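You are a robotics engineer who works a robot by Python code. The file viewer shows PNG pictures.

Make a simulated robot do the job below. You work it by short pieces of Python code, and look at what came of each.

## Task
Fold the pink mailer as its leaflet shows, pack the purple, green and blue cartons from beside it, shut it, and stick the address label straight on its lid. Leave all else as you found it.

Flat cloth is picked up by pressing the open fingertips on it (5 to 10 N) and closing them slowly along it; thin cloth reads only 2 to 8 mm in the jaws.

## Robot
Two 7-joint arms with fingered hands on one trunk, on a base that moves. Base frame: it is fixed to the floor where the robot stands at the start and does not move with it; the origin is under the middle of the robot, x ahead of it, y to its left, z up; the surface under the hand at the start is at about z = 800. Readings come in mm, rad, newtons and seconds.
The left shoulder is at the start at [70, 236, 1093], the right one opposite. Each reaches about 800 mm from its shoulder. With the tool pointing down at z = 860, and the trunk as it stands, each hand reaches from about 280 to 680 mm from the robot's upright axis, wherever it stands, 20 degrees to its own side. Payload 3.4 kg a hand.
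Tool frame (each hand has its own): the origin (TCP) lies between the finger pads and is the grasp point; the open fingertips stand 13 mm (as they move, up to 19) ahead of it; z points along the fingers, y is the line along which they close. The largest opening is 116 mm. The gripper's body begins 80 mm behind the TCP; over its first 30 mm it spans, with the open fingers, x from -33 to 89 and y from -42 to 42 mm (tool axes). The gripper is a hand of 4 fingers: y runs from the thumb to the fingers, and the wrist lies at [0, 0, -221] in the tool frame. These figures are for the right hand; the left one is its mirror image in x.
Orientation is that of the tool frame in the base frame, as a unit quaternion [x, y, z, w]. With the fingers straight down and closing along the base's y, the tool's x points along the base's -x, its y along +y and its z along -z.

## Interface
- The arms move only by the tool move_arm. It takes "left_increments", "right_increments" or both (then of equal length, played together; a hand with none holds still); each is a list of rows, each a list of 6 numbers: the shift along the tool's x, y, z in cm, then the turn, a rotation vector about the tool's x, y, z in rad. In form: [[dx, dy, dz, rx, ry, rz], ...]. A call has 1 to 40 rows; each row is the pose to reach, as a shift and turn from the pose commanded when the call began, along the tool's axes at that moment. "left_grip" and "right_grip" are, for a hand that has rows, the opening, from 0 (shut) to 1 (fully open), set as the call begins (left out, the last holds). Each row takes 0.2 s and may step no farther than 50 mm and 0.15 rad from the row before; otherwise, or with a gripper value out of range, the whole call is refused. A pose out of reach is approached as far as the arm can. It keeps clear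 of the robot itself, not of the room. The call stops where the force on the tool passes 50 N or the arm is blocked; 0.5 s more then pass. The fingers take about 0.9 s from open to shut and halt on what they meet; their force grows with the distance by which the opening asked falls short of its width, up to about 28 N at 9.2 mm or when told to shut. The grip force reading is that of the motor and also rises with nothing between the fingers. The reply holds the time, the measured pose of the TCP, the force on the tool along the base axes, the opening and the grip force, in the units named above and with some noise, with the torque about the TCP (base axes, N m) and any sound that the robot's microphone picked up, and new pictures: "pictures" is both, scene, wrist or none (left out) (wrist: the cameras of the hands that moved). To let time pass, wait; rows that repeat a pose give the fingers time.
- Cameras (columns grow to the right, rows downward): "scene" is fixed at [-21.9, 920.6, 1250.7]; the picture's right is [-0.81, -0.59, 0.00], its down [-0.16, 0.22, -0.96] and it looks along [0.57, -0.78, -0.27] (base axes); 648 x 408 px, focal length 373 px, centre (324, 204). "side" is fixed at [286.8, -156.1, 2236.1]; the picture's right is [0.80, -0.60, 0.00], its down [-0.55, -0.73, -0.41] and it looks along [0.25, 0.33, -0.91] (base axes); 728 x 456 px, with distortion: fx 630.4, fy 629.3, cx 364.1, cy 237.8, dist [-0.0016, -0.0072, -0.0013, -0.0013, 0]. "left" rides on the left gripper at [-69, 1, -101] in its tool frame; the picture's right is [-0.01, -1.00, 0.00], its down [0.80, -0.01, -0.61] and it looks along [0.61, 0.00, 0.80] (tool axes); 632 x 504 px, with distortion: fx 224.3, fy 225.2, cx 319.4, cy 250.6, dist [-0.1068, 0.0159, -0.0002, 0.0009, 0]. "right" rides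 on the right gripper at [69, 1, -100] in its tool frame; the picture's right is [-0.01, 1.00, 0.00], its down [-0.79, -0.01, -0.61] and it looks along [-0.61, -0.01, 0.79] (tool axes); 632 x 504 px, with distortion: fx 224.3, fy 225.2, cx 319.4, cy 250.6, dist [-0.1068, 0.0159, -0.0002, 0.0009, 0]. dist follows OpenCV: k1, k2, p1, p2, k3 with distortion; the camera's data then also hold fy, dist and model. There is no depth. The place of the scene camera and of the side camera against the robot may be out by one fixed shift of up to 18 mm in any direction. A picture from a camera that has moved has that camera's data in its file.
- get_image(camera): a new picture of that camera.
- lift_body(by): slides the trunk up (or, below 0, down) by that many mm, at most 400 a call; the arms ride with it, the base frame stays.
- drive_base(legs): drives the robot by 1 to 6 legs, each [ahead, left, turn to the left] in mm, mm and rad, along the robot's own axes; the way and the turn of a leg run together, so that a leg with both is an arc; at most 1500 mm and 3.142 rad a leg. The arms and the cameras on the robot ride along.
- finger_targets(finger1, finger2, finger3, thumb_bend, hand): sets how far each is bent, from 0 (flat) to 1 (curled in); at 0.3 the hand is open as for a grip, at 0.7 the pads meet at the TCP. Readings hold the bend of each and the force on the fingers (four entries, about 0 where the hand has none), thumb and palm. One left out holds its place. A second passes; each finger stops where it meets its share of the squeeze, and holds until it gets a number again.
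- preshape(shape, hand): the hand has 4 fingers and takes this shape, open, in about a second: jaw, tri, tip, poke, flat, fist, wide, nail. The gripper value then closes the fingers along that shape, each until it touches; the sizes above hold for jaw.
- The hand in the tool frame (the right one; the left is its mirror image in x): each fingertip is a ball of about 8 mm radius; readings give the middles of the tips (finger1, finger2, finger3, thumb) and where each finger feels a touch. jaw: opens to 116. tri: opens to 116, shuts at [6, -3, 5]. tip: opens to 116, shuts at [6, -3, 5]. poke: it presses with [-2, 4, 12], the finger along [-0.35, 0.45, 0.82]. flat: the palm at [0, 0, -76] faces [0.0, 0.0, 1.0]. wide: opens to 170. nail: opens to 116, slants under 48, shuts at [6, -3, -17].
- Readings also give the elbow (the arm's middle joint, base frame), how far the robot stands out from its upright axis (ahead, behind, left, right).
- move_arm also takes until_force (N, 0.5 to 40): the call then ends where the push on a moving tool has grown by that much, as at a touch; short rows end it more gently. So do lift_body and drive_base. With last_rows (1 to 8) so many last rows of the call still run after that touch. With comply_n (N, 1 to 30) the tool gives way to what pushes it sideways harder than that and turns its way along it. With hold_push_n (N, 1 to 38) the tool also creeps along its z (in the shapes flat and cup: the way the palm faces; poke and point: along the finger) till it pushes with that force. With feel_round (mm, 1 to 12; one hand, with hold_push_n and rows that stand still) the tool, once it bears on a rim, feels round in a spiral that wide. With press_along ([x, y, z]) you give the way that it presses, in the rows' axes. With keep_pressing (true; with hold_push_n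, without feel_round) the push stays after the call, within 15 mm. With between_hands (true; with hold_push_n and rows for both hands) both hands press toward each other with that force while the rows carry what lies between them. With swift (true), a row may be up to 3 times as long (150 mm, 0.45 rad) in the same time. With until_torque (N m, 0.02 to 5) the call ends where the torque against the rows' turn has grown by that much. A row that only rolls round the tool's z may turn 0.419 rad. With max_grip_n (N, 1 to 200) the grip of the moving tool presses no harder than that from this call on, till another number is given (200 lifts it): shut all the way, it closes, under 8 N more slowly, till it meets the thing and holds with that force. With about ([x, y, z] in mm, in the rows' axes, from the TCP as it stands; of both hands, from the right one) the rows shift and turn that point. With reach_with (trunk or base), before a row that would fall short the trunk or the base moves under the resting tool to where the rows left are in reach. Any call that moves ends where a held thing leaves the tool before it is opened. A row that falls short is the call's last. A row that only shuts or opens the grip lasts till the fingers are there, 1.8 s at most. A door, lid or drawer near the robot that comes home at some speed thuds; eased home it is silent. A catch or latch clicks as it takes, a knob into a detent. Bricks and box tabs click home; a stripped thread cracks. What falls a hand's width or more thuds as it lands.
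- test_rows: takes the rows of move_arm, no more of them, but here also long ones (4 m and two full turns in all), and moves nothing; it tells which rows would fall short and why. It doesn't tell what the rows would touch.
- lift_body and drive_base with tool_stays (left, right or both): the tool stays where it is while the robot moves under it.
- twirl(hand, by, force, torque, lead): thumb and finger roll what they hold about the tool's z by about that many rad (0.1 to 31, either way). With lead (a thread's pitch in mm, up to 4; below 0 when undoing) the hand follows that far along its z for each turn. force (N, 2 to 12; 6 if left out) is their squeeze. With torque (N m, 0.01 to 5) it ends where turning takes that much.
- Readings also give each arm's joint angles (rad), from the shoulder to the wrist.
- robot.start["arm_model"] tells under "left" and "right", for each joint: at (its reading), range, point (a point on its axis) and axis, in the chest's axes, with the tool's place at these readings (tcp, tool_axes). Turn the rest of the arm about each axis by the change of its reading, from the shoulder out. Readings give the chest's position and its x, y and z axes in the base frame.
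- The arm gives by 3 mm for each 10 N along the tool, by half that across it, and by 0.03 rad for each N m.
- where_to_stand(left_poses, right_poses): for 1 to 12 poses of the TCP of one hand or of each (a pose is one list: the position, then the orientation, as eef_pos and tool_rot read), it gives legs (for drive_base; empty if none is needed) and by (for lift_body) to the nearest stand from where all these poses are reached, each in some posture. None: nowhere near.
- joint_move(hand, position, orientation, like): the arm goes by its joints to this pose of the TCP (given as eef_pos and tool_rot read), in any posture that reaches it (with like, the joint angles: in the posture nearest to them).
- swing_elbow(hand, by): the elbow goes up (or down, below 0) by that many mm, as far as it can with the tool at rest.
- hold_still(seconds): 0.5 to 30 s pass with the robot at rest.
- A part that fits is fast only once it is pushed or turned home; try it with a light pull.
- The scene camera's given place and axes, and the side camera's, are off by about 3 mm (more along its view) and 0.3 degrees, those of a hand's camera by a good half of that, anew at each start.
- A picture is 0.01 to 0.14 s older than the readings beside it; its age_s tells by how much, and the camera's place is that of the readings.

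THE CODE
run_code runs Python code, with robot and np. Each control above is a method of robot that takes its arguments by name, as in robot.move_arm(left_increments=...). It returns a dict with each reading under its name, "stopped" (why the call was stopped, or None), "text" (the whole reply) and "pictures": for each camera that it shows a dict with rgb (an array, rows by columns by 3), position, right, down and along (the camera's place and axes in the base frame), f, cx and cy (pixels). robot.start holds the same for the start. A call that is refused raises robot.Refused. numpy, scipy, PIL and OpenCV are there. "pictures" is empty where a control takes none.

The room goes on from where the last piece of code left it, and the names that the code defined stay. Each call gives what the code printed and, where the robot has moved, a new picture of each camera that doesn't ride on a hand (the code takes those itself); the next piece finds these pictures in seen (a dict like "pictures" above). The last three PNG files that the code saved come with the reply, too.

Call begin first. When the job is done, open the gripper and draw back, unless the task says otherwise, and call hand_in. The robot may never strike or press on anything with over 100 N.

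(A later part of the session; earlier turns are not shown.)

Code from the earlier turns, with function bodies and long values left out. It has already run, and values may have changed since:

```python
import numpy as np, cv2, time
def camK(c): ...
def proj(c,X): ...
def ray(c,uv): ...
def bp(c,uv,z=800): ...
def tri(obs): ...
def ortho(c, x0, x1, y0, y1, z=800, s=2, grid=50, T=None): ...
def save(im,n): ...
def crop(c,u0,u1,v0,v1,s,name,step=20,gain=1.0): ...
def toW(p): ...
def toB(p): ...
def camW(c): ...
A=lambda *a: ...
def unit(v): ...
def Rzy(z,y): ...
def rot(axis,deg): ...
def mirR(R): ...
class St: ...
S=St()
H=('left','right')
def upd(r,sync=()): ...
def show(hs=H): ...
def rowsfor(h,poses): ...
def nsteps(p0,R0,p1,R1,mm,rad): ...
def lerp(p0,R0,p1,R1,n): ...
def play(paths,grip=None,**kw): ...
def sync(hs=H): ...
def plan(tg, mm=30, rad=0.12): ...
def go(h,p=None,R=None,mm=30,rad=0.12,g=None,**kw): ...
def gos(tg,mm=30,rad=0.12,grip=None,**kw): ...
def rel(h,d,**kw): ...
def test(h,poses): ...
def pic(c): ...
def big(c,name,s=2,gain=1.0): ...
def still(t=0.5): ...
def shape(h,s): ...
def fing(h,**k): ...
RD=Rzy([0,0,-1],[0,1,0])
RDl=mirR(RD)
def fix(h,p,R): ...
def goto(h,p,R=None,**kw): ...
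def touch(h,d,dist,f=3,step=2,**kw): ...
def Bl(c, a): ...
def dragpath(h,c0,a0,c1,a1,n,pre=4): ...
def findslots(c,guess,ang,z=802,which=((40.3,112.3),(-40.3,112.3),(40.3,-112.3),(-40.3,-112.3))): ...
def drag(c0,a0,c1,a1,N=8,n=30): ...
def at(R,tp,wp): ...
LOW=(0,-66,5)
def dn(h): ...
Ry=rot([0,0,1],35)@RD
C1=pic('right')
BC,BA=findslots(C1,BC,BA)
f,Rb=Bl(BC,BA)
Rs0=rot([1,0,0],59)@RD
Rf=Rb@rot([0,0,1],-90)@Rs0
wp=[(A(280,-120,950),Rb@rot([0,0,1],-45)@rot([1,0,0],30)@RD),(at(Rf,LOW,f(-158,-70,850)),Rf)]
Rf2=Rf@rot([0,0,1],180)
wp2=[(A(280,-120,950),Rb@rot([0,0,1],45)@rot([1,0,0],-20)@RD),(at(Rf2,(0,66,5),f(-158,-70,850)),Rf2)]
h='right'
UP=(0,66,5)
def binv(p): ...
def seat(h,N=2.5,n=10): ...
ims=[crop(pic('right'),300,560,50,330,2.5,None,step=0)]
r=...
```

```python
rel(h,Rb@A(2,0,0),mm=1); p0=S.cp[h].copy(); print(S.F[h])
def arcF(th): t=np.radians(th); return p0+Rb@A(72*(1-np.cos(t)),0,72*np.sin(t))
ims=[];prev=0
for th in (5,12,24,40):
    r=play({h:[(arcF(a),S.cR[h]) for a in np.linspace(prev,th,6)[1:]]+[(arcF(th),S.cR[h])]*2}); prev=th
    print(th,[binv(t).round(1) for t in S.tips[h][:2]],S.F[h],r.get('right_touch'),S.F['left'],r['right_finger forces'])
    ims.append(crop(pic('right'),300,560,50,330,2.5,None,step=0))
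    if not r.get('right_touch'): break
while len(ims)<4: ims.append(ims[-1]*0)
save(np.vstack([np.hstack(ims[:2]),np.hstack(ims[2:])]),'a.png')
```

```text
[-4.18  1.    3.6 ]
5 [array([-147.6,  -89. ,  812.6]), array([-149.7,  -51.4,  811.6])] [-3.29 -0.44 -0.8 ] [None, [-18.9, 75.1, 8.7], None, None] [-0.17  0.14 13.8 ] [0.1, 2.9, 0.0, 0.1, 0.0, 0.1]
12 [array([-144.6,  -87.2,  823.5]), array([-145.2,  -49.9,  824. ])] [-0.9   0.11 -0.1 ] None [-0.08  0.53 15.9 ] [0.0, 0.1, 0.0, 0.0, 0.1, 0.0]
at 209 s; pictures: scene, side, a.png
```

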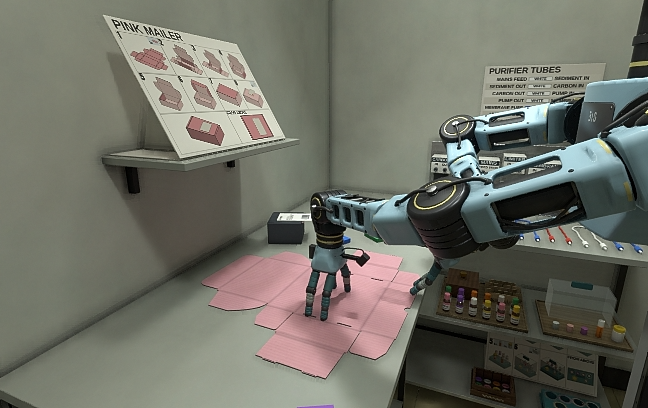

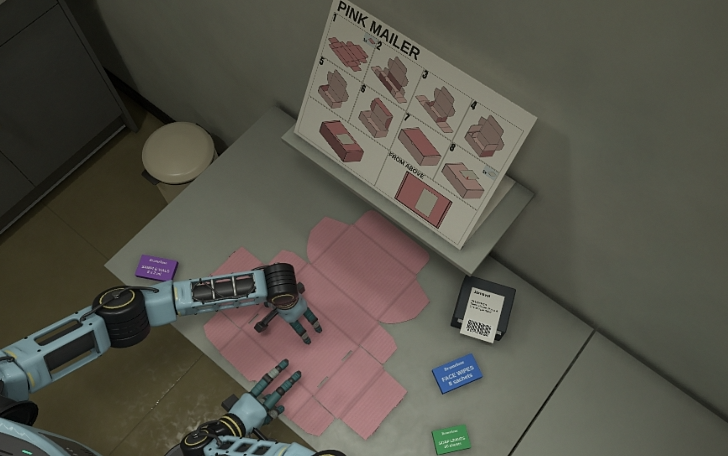

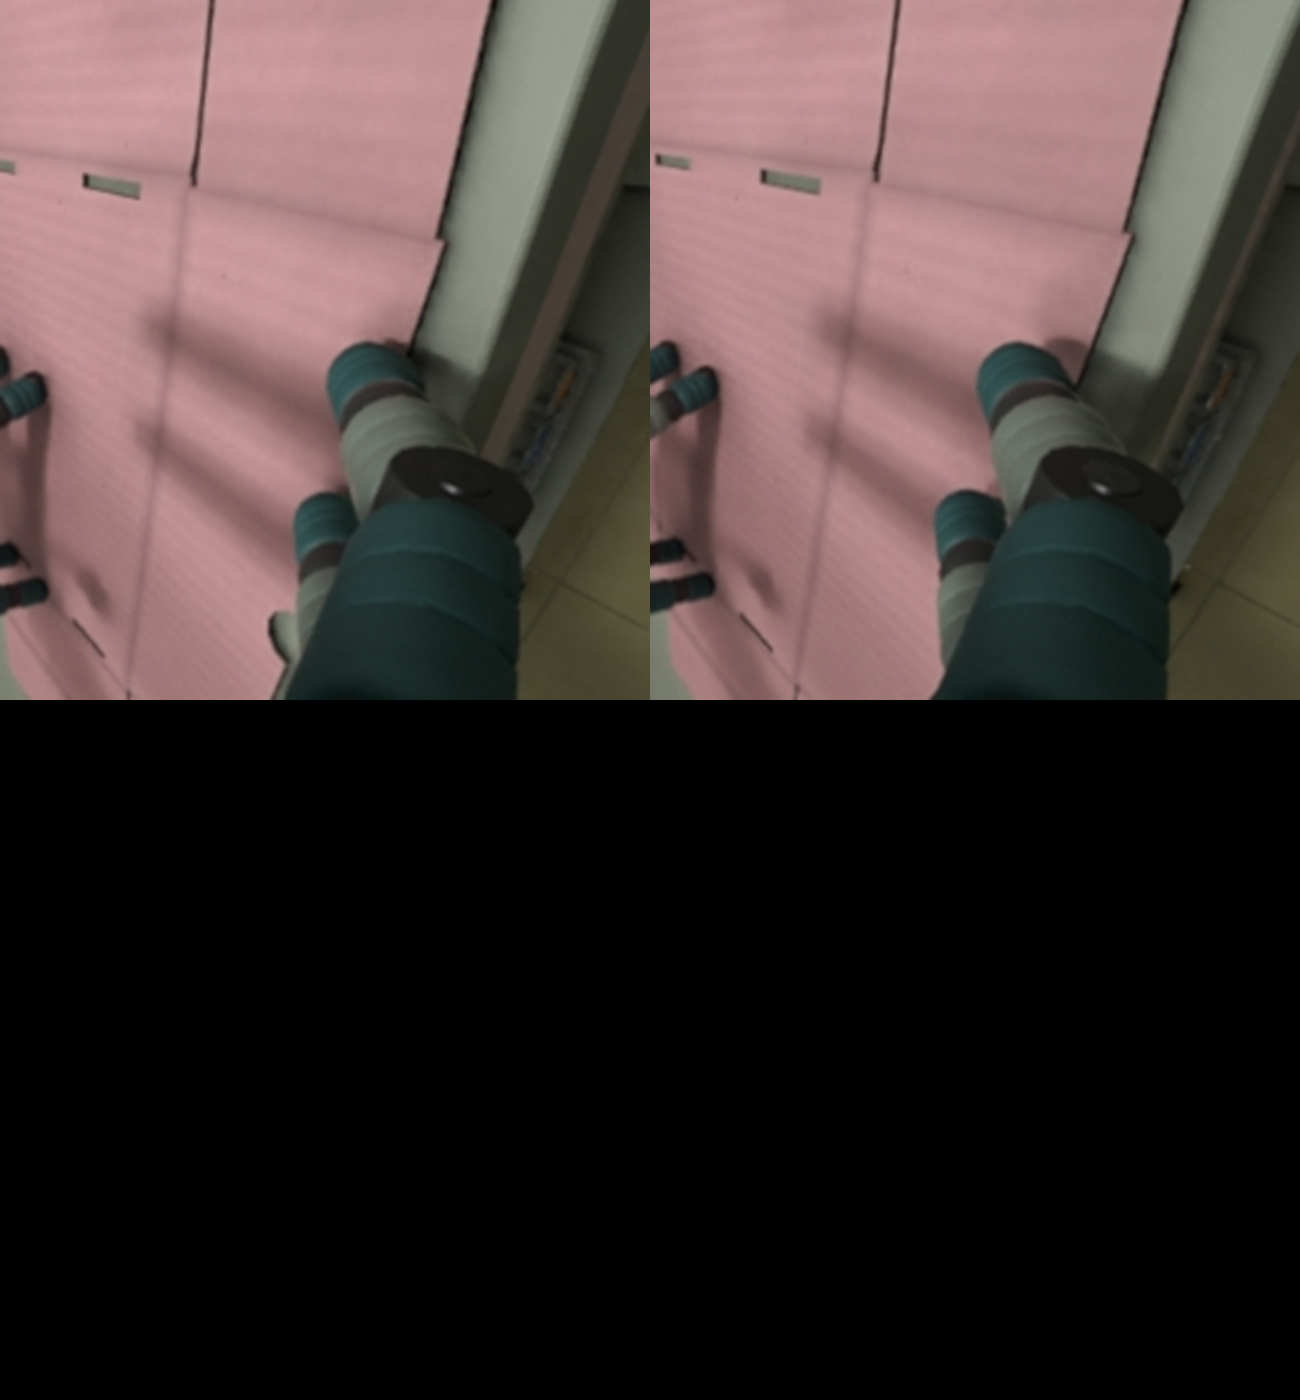

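```python
rel('right',[-40,-20,50]); sync()
r=play({'left':dragpath('left',BC,BA,(385,0),0.5,30,pre=1)},hold_push_n=10); show('left')
rel('left',[0,0,50]); go('left',[400,30,1000],RDl); sync()
C1=pic('left'); save(ortho(C1,200,850,-400,400,802,1.8),'a.png')
```

```text
left p [410.5  46.2 814.7] err [0. 0. 0.] z [ 0.01 -0.   -1.  ] y [ 0.01 -1.    0.  ] F [ 4.4 -0.5 11.4] w 116.1 ff [3.3, 1.9, 2.2, 0.0, 3.7, 0.0]
    q [ 0.95  0.22 -1.2   1.24  0.93 -1.54 -0.66] elb [ 204.  269. 1060.] bend [0.3, 0.3, 0.3, 0.29] t 216.6
at 220 s; pictures: scene, side, a.png
```

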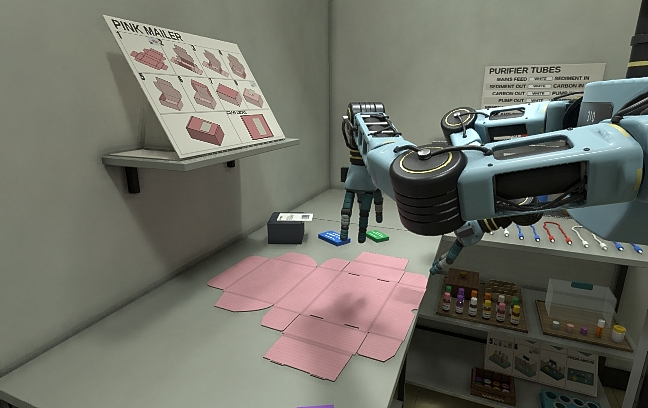

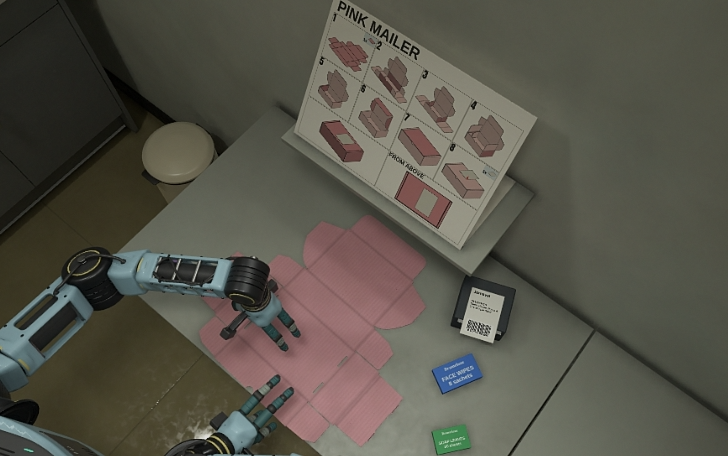

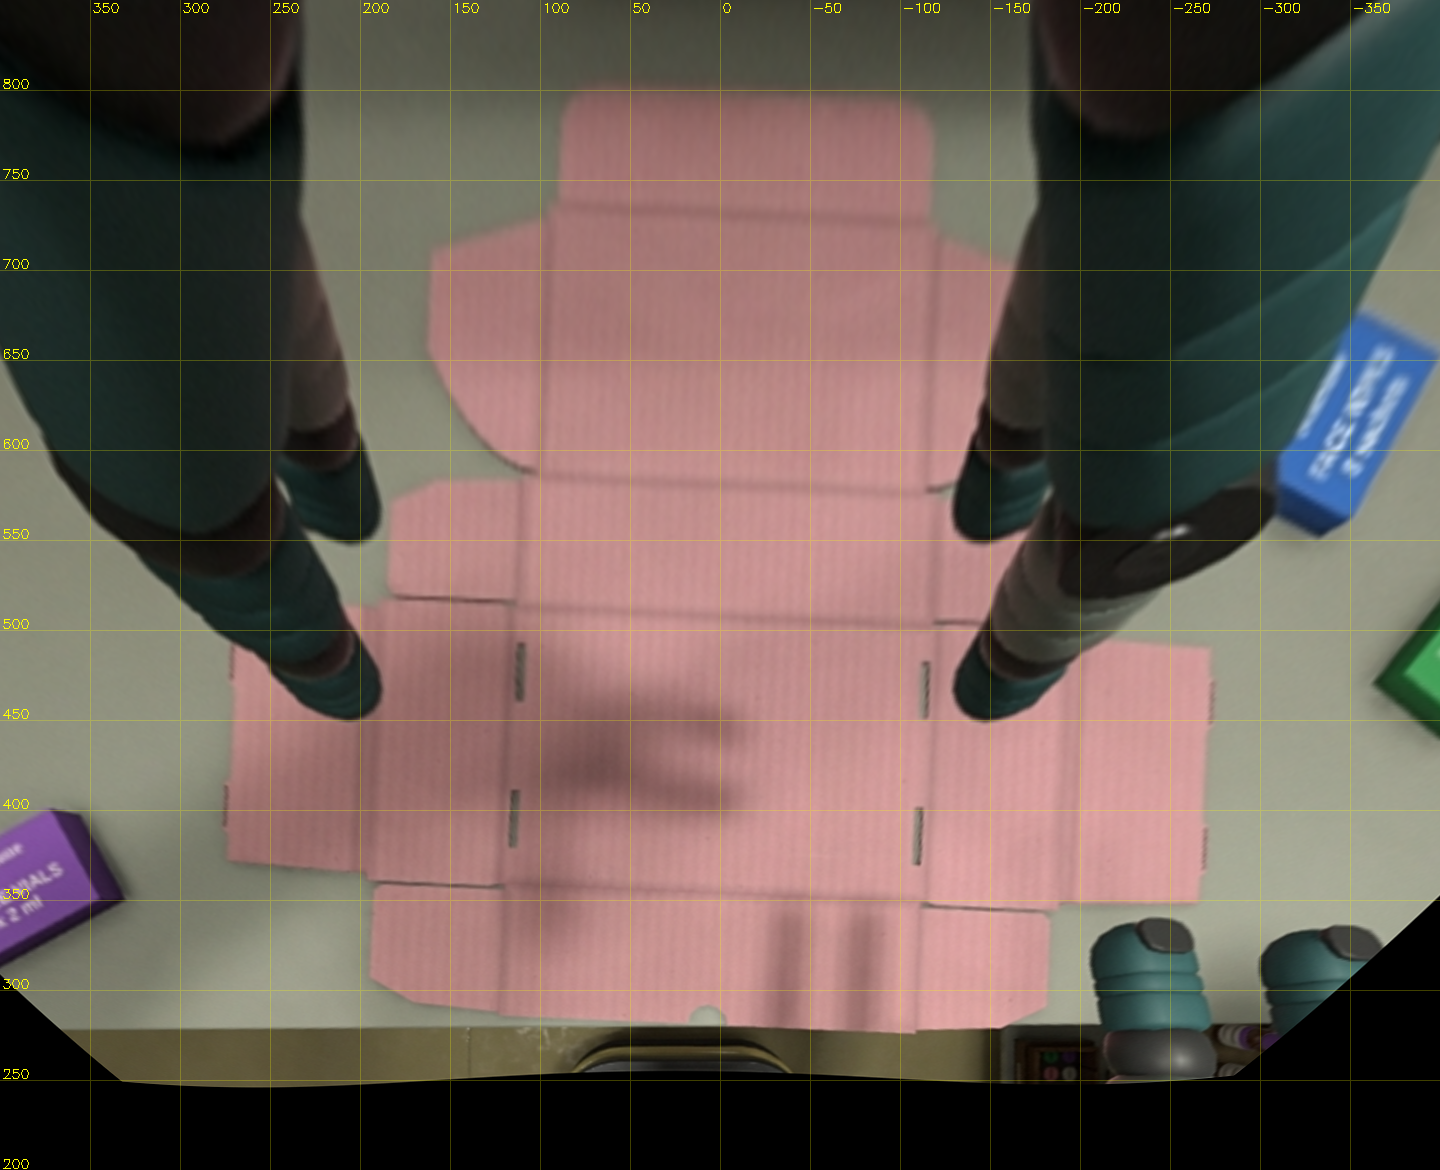

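```python
BC,BA=findslots(C1,(431,0),-2.5); f,Rb=Bl(BC,BA)
RX=rot([0,0,1],90)@RD; RXl=mirR(RX)   # closing along x, camera outboard
gos({'left':[(A(420,200,950),rot([0,0,1],-45)@RDl),(f(60,235,870),Rb@RXl)],'right':[(A(330,-200,950),RX),(f(60,-235,870),Rb@RX)]}); sync()
shape('left','nail'); shape('right','nail')
gos({'left':[(f(60,235,830),Rb@RXl)],'right':[(f(60,-235,830),Rb@RX)]},grip={'left':0.3,'right':0.3}); sync()
gos({'left':[(f(60,235,800),Rb@RXl)],'right':[(f(60,-235,800),Rb@RX)]},mm=8); show()
r=play({h:[(S.cp[h],S.cR[h])]*10 for h in H},hold_push_n=4); show()
for h in H: print([binv(t).round(1) for t in S.tips[h]],r.get(h+'_touch'))
save(np.hstack([crop(pic(h),120,520,60,400,1.7,None,step=0) for h in H]),'a.png')
```

```text
blank [430.54   0.89] -2.53 n 4 res [[0.7, -0.4], [-0.7, -0.4], [-0.1, 0.4], [0.1, 0.4]]
left p [502.4 230.3 797.7] err [ 1.6 -2.7 -2.3] z [ 0. -0. -1.] y [-1.    0.05 -0.  ] F [-0.2  0.4 -0.2] w 34.5 ff [0.1, 0.0, 0.0, 0.0, 0.0, 0.0]
    q [ 1.14  0.38 -1.35  0.76  1.26 -1.31 -2.82] elb [ 216.  313. 1104.] bend [0.62, 0.61, 0.61, 0.48] t 228.8
right p [ 482.3 -237.6  801. ] err [ 2.2 -1.1  1. ] z [-0.01  0.   -1.  ] y [-1.    0.05  0.01] F [ 0.3 -0.4  0. ] w 34.0 ff [0.1, 0.1, 0.0, 0.0, 0.1, 0.1]
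    q [ 1.4   0.48 -1.95  0.96  1.72 -1.11 -2.62] elb [ 223. -339. 1152.] bend [0.62, 0.62, 0.62, 0.48] t 228.8
left p [501.  230.4 795. ] err [0. 0. 0.] z [ 0. -0. -1.] y [-1.    0.05 -0.  ] F [-0.3 -0.9  5.8] w 34.4 ff [2.2, 3.7, 0.0, 0.0, 0.1, 0.1]
    q [ 1.14  0.36 -1.35  0.73  1.26 -1.31 -2.83] elb [ 216.  307. 1107.] bend [0.62, 0.62, 0.61, 0.48] t 231.4
right p [ 481.  -238.2  794.9] err [0. 0. 0.] z [-0.01  0.   -1.  ] y [-1.    0.05  0.01] F [0.  0.5 3.4] w 33.9 ff [2.3, 1.9, 0.1, 0.1, 0.1, 0.1]
    q [ 1.38  0.46 -1.95  0.93  1.72 -1.1  -2.63] elb [ 222. -335. 1152.] bend [0.62, 0.62, 0.62, 0.48] t 231.4
[array([ 35.5, 252. , 812.4]), array([ 35.4, 213.9, 811.4]), array([ 85.5, 213.2, 812.1]), array([ 85.1, 251.2, 812.2])] [[-19.5, 22.6, -7.4], [18.0, 24.1, -8.1], None, None]
[array([  35.7, -255.3,  811.9]), array([  37.4, -217.9,  812.7]), array([  86. , -217.4,  811.9]), array([  86. , -255.7,  811.7])] [[19.1, 24.3, -7.7], [-16.9, 23.6, -7.6], None, None]
at 231 s; pictures: scene, side, a.png
```

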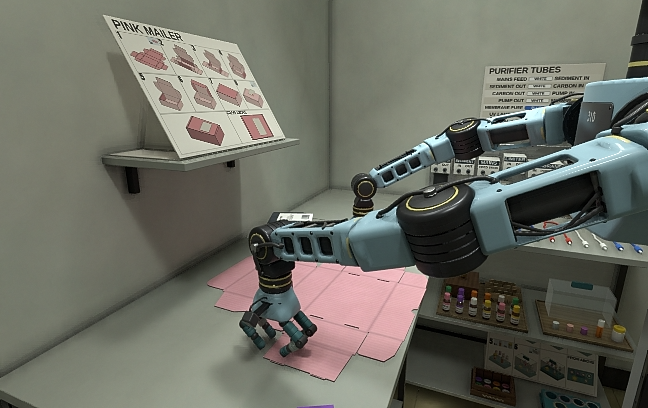

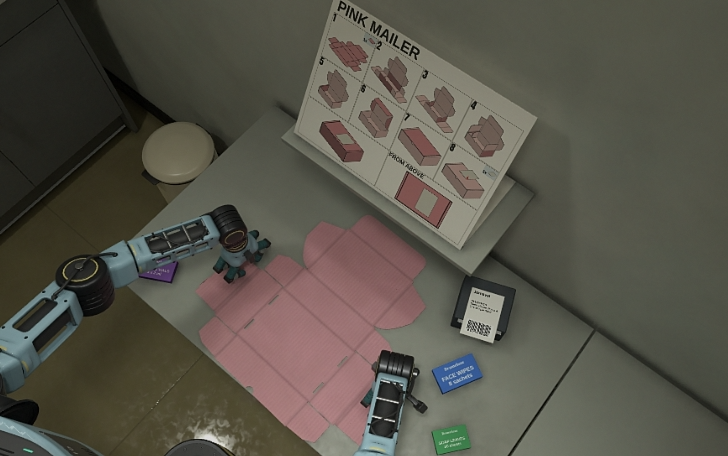

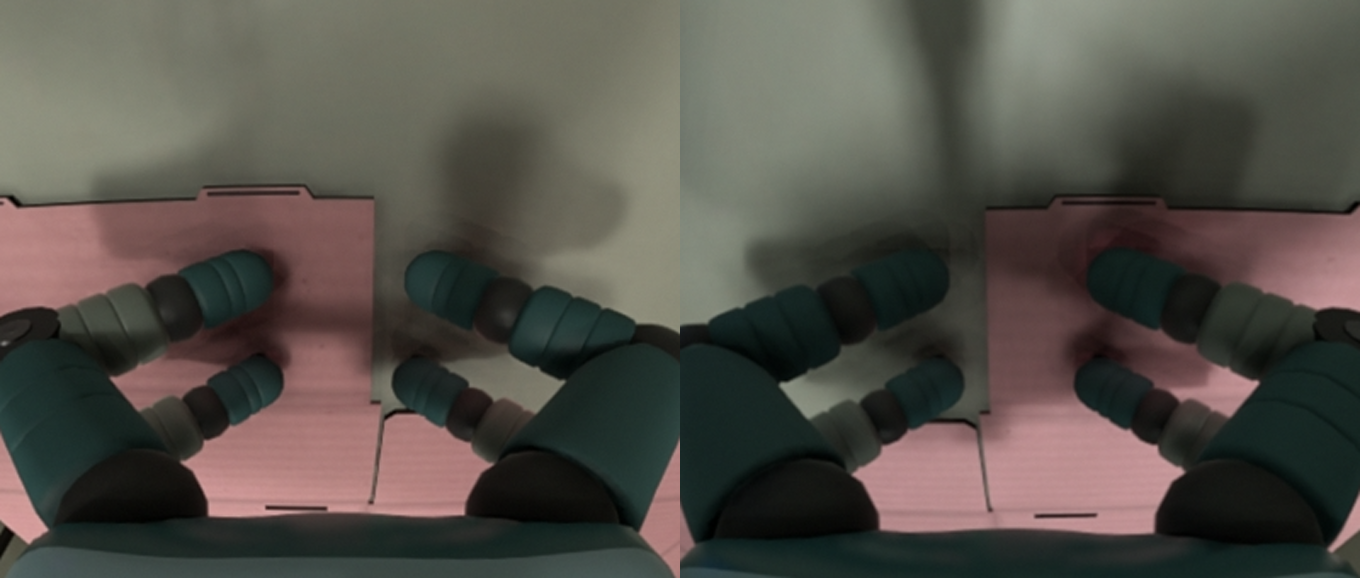

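```python
gos({h:[(S.cp[h]+A(0,0,1.5),rot([0,1,0],4)@S.cR[h])] for h in H},rad=0.03)
r=play({h:[(S.cp[h],S.cR[h])]*6 for h in H},hold_push_n=3)
print(r.get('left_touch'),r.get('right_touch'))
r=play({h:dragpath(h,BC,BA,(385-12,0),0,24,pre=1) for h in H},hold_push_n=3); show()
gos({h:[(S.cp[h]+A(6,0,0),None),(S.cp[h]+A(6,0,60),None)] for h in H},mm=15)
shape('left','jaw'); shape('right','jaw')
gos({'left':[(A(400,200,950),rot([0,0,1],-45)@RDl),(A(360,20,1000),RDl)],'right':[(A(330,-230,950),RX),(A(330,-230,950),RX)]}); sync()
C1=pic('left'); save(ortho(C1,200,850,-400,400,802,1.8),'a.png'); BC,BA=findslots(C1,(385,0),0)
```

```text
[[-19.8, 24.3, -8.5], None, [16.9, -23.8, -8.5], [-13.6, -24.6, -7.4]] [None, None, [-20.3, -23.0, -7.9], [15.5, -22.5, -7.7]]
left p [431.9 232.7 794.9] err [0. 0. 0.] z [-0.06 -0.01 -1.  ] y [-1.   -0.    0.06] F [ 1.1 -1.1  2.2] w 36.5 ff [0.0, 0.0, 2.1, 0.0, 0.3, 0.1]
    q [ 1.04  0.62 -1.33  1.22  1.24 -1.39 -2.57] elb [ 180.  372. 1098.] bend [0.61, 0.61, 0.61, 0.48] t 240.6
right p [ 433.  -236.3  793.8] err [0. 0. 0.] z [-0.07 -0.   -1.  ] y [-1.    0.    0.07] F [0.3 0.3 1.6] w 34.3 ff [0.1, 0.0, 1.5, 0.0, 0.7, 0.0]
    q [ 1.4   0.59 -1.96  1.19  1.66 -1.13 -2.54] elb [ 212. -368. 1160.] bend [0.62, 0.62, 0.61, 0.48] t 240.6
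blank [383.75   0.2 ] 0.24 n 4 res [[-0.3, -1.2], [0.2, -0.9], [-0.2, 1.0], [0.3, 1.1]]
at 248 s; pictures: scene, side, a.png
```

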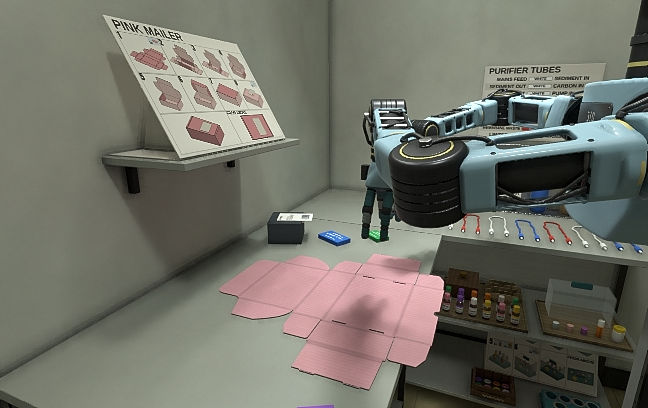

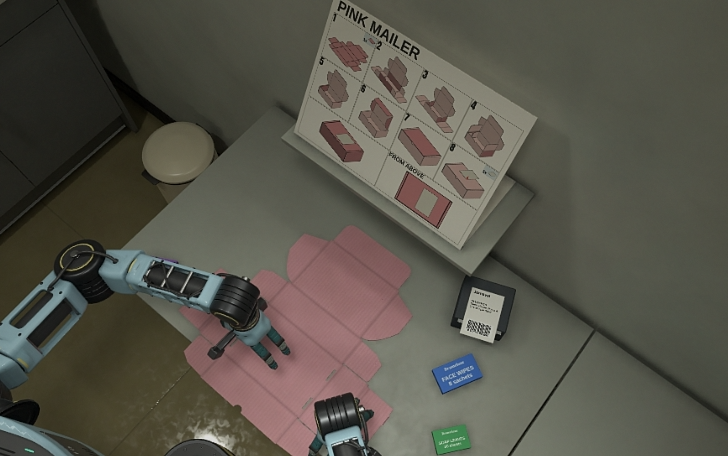

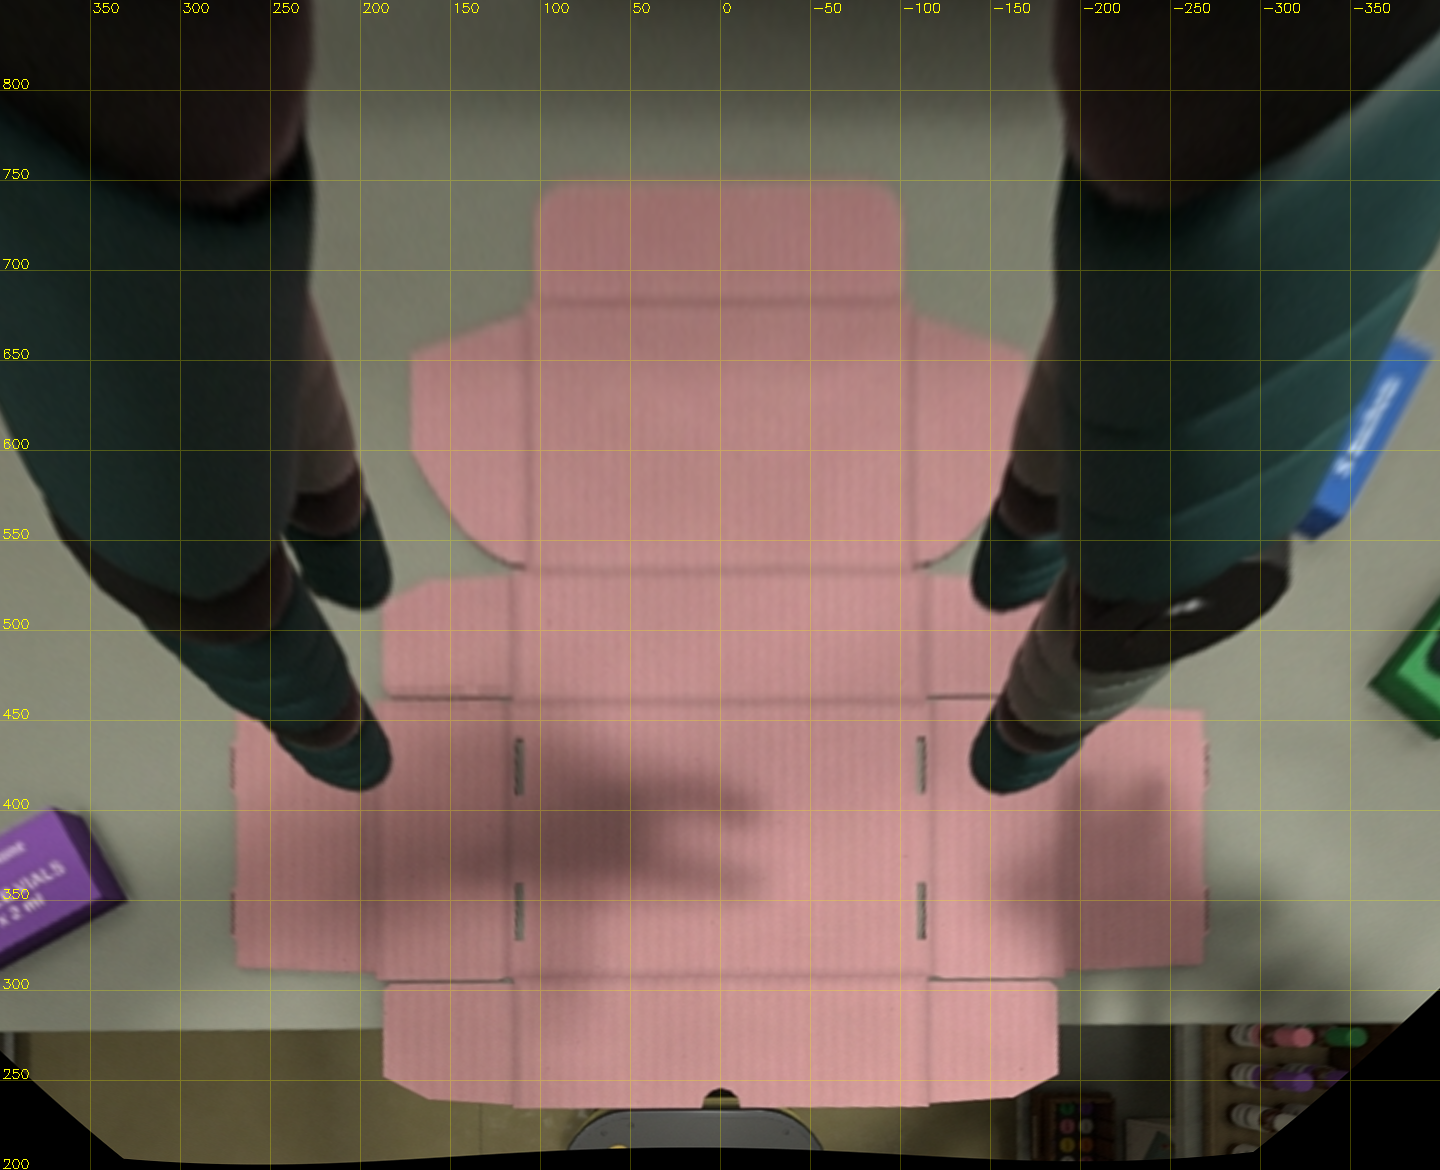

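```python
f,Rb=Bl(BC,BA)
def hold(h,p,R,N=15,g=1,above=60):
    goto(h,A(*p)+A(0,0,above),R,g=g); goto(h,p,R,mm=20)
    r=play({h:[(S.cp[h],S.cR[h])]*8},hold_push_n=N,press_along=dn(h),keep_pressing=True); show(h)
hold('left',f(30,45,818),Rb@RDl)
h='right'
Rf3=Rb@rot([0,1,0],-82)@RX; print(Rf3)
def tipF(th,r=56): t=np.radians(th); return f(-76.5-r*np.cos(t)-9*np.sin(t),-70,801+r*np.sin(t)-9*np.cos(t))
wp=[(A(240,-200,950),Rb@rot([0,1,0],-45)@RX),(at(Rf3,UP,f(-185,-70,850)),Rf3),(at(Rf3,UP,f(-185,-70,780)),Rf3),(at(Rf3,UP,f(-134,-70,780)),Rf3)]
r=test(h,wp+[(at(Rf3,UP,tipF(a)),Rf3) for a in (30,60,90,120)])
if 'every row' in r['text']:
    gos({h:wp[:2]}); sync(h); gos({h:wp[2:]},mm=15); show(h); print([binv(t).round(1) for t in S.tips[h][:2]])
    big(pic('right'),'a.png')
```

```text
left p [412.7  44.2 813.5] err [0. 0. 0.] z [ 0.01 -0.   -1.  ] y [ 0. -1.  0.] F [-1.2 -0.7 15.8] w 115.4 ff [2.8, 3.8, 2.4, 0.1, 6.8, 0.0]
    q [ 1.12  0.24 -1.45  1.2   1.15 -1.42 -0.61] elb [ 219.  277. 1092.] bend [0.3, 0.3, 0.29, 0.26] t 255.0
[[ 0.   -0.14  0.99]
 [-1.   -0.    0.  ]
 [-0.   -0.99 -0.14]]
right hand would fall short: row 1, 2, 3, 4, 5, 6, 7, 8 (row 1: joint 4 at its end (1 is at the shoulder); short by 48.0 mm and 0.401 rad; another posture of the arm reaches the last pose; with reach_with the robot looks for a place from which the rows are in reach)
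right fingertips at the last pose, as now bent (base frame): [[307.0, 128.0, 854.0], [298.0, 165.0, 854.0], [315.0, 170.0, 984.0], [325.0, 133.0, 985.0]]
at 255 s; pictures: scene, side
```

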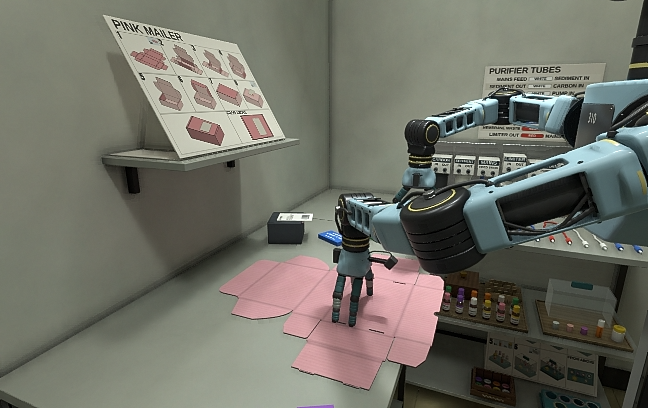

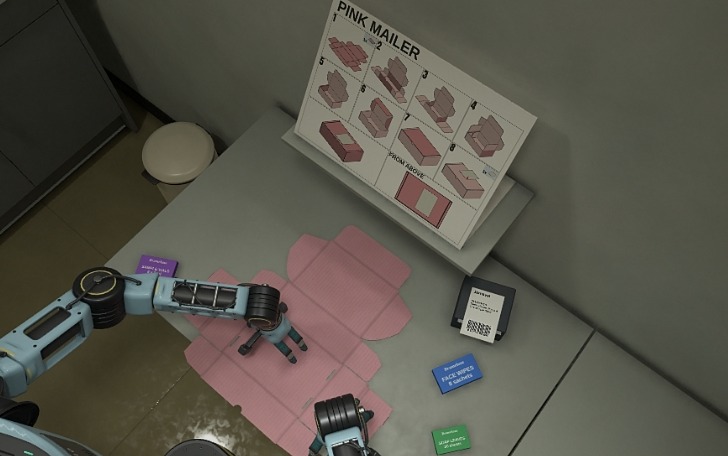

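```python
wp=[(A(340,-160,890),Rb@rot([0,1,0],-40)@RX),(at(Rf3,UP,f(-150,-90,835)),Rf3),(at(Rf3,UP,f(-175,-70,820)),Rf3),(at(Rf3,UP,f(-175,-70,780)),Rf3),(at(Rf3,UP,f(-134,-70,780)),Rf3)]
r=test(h,wp+[(at(Rf3,UP,tipF(a)),Rf3) for a in (30,60,90,120)])
if 'every row' in r['text']:
    gos({h:wp[:3]}); sync(h); gos({h:wp[3:]},mm=15); show(h); print([binv(t).round(1) for t in S.tips[h][:2]])
    big(pic('right'),'a.png')
```

```text
every row is in reach
right fingertips at the last pose, as now bent (base frame): [[307.0, 128.0, 854.0], [298.0, 165.0, 854.0], [315.0, 170.0, 984.0], [325.0, 133.0, 985.0]]
right p [253.5 -73.  847.7] err [-0.8 -2.6  1.6] z [ 0.99  0.   -0.14] y [-0.14 -0.   -0.99] F [ 0.2 -0.7  0.5] w 116.4 ff [0.1, 0.1, 0.0, 0.0, 0.0, 0.1]
    q [ 0.48  0.54 -1.89  1.94 -1.06 -1.72 -1.28] elb [  82. -355.  987.] bend [0.3, 0.3, 0.3, 0.3] t 261.2
[array([-134.7,  -91. ,  781.8]), array([-134.4,  -54.4,  781.6])]
at 261 s; pictures: scene, side, a.png
```

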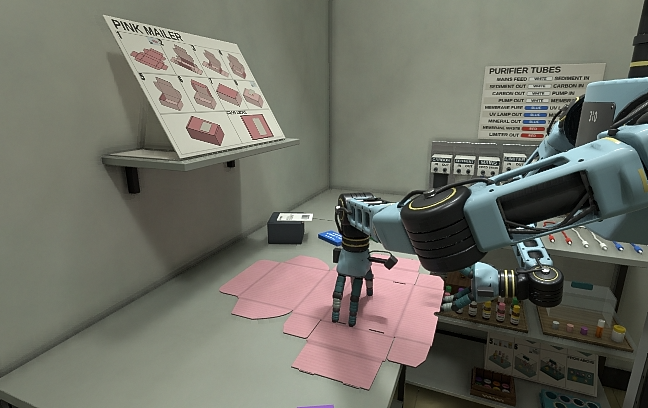

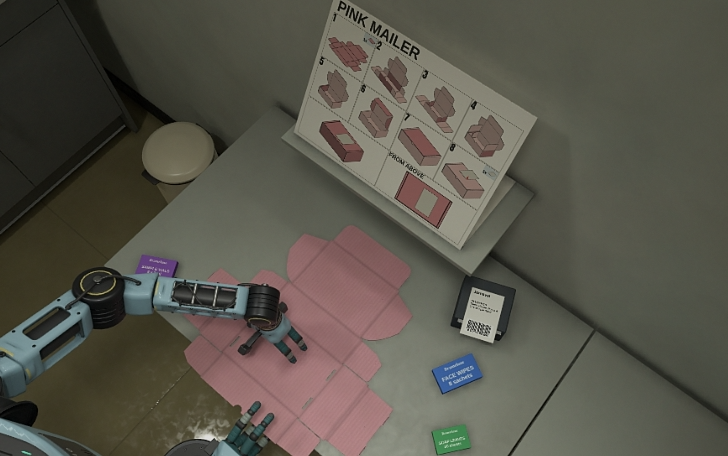

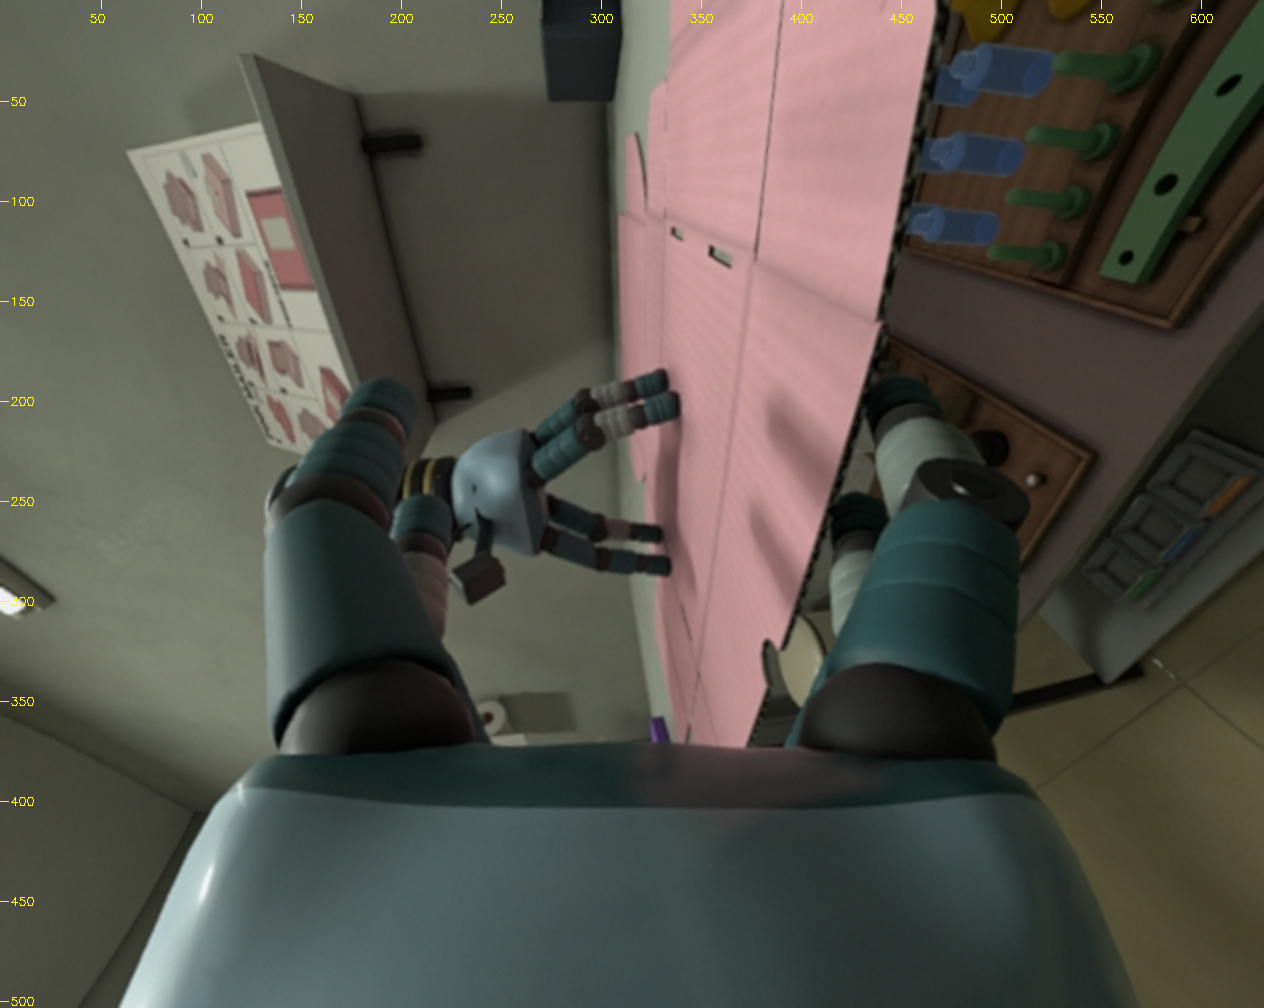

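```python
def hinge(p,axis,deg):
    T=np.eye(4); T[:3,:3]=rot(axis,deg); T[:3,3]=A(*p)-T[:3,:3]@A(*p); return T
def model(c=None,a=None,**g):
    c=BC if c is None else c; a=BA if a is None else a
    G=lambda k: g.get(k,0)
    T0=np.eye(4); T0[:3,:3]=rot([0,0,1],a); T0[:3,3]=[c[0],c[1],801]
    out={}
    def add(n,T,pts): out[n]=(np.c_[np.array(pts,float),np.zeros(len(pts)),np.ones(len(pts))]@T.T)[:,:3]
    add('base',T0,[(-76.3,-118),(76.5,-118),(76.5,118),(-76.3,118)])
    TF=T0@hinge((-76.3,0,0),(0,1,0),G('F')); add('F',TF,[(-76.3,-115.3),(-149,-115.3),(-149,115.3),(-76.3,115.3)])
    TB=T0@hinge((76.5,0,0),(0,-1,0),G('B')); add('B',TB,[(76.5,-115.3),(149.3,-115.3),(149.3,115.3),(76.5,115.3)])
    TL=TB@hinge((149.3,0,0),(0,-1,0),G('L')); add('L',TL,[(149.3,-107),(299,-107),(299,107),(149.3,107)])
    TT=TL@hinge((299,0,0),(0,-1,0),G('T')); add('T',TT,[(299,-103),(350,-101),(365.5,-86),(365.5,86),(350,101),(299,103)])
    for s,n in ((1,'l'),(-1,'r')):
        M=lambda pts:[(u,s*v) for u,v in pts]; ax=(s,0,0)
        add('eF'+n,TF@hinge((0,s*115.3,0),ax,G('eF'+n)),M([(-78.5,115.3),(-78.5,187.5),(-131,187.5),(-144,163),(-146,115.3)]))
        add('eB'+n,TB@hinge((0,s*115.3,0),ax,G('eB'+n)),M([(78.5,115.3),(78.5,187.5),(131,187.5),(144,163),(146,115.3)]))
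        add('d'+n,TL@hinge((0,s*107,0),ax,G('d'+n)),M([(152,107),(159,130),(183,154),(217,172),(270,172),(292,107)]))
        T1=T0@hinge((0,s*118,0),ax,G('s'+n)); add('s'+n,T1,M([(-77.5,118),(77.5,118),(77.5,189.5),(-77.5,189.5)]))
        T2=T1@hinge((0,s*189.5,0),ax,G('p'+n)); add('p'+n,T2,M([(-72,189.5),(72,189.5),(72,197.5),(-72,197.5)]))
        T3=T2@hinge((0,s*197.5,0),ax,G('i'+n)); add('i'+n,T3,M([(-72,197.5),(72,197.5),(70.5,268.5),(-70.5,268.5)]))
    return out
def overlay(c,m,name=None,s=4,box=None,pad=15,gain=1.0,only=None,col=(0,255,255)):
    Hh,Ww=c['rgb'].shape[:2]
    if box is None:
        uv=np.vstack([proj(c,v) for v in m.values()]); uv=uv[~np.isnan(uv[:,0])]
        box=(int(max(0,uv[:,0].min()-pad)),int(min(Ww,uv[:,0].max()+pad)),int(max(0,uv[:,1].min()-pad)),int(min(Hh,uv[:,1].max()+pad)))
    im=crop(c,*box,s,None,gain=gain)
    for k,v in m.items():
        if only and k not in only: continue
        pts=np.vstack([np.linspace(v[i],v[(i+1)%len(v)],8) for i in range(len(v))]); uv=proj(c,pts)
        uv=(uv-A(box[0],box[2])+.5)*s-.5
        for i in range(len(uv)-1):
            if np.all(np.abs(uv[i:i+2])<3000): cv2.line(im,tuple(int(round(x)) for x in uv[i]),tuple(int(round(x)) for x in uv[i+1]),col,1,cv2.LINE_AA)
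    if name: save(im,name)
    return im
SCf=pic('scene'); SDf=pic('side')
overlay(SCf,model(),'b.png',5); overlay(SDf,model(),'c.png',4,gain=1.4)
prev=0
rel(h,[0,0,6],mm=3)
for th in (15,30,45,60):
    r=play({h:[(at(Rf3,UP,tipF(a)),Rf3) for a in np.linspace(prev,th,5)[1:]]+[(at(Rf3,UP,tipF(th)),Rf3)]*3}); prev=th
    print(th,S.F[h],r['right_finger forces'],r.get('right_touch'))
c1=pic('scene')
go(h,at(Rf3,UP,f(-165,-70,812)),Rf3,mm=8); still(1); c2=pic('scene')
save(np.hstack([overlay(c1,model(F=60),None,5,(340,470,240,380),only=['F','eFl','eFr']),overlay(c2,model(F=45),None,5,(340,470,240,380),only=['F','eFl','eFr'])]),'a.png')
```

```text
15 [-0.4  -0.83 -4.1 ] [2.0, 1.1, 0.0, 0.0, 0.0, 0.0] [[19.1, 53.8, -11.0], [-19.4, 53.5, -10.6], None, None]
30 [-0.91 -0.81 -5.  ] [2.6, 2.0, 0.0, 0.0, 0.1, 0.1] [[19.1, 59.2, 2.9], [-19.1, 55.6, -9.2], None, None]
45 [-3.21 -1.39 -4.5 ] [2.6, 2.9, 0.1, 0.0, 0.1, 0.0] [[19.1, 61.3, 8.5], [-19.5, 61.6, 8.0], None, None]
60 [-2.67 -2.14 -4.7 ] [2.5, 2.7, 0.1, 0.0, 0.0, 0.0] [[19.3, 62.1, 8.7], [-19.3, 61.8, 9.0], None, None]
at 273 s; pictures: scene, side, b.png, c.png, a.png
```

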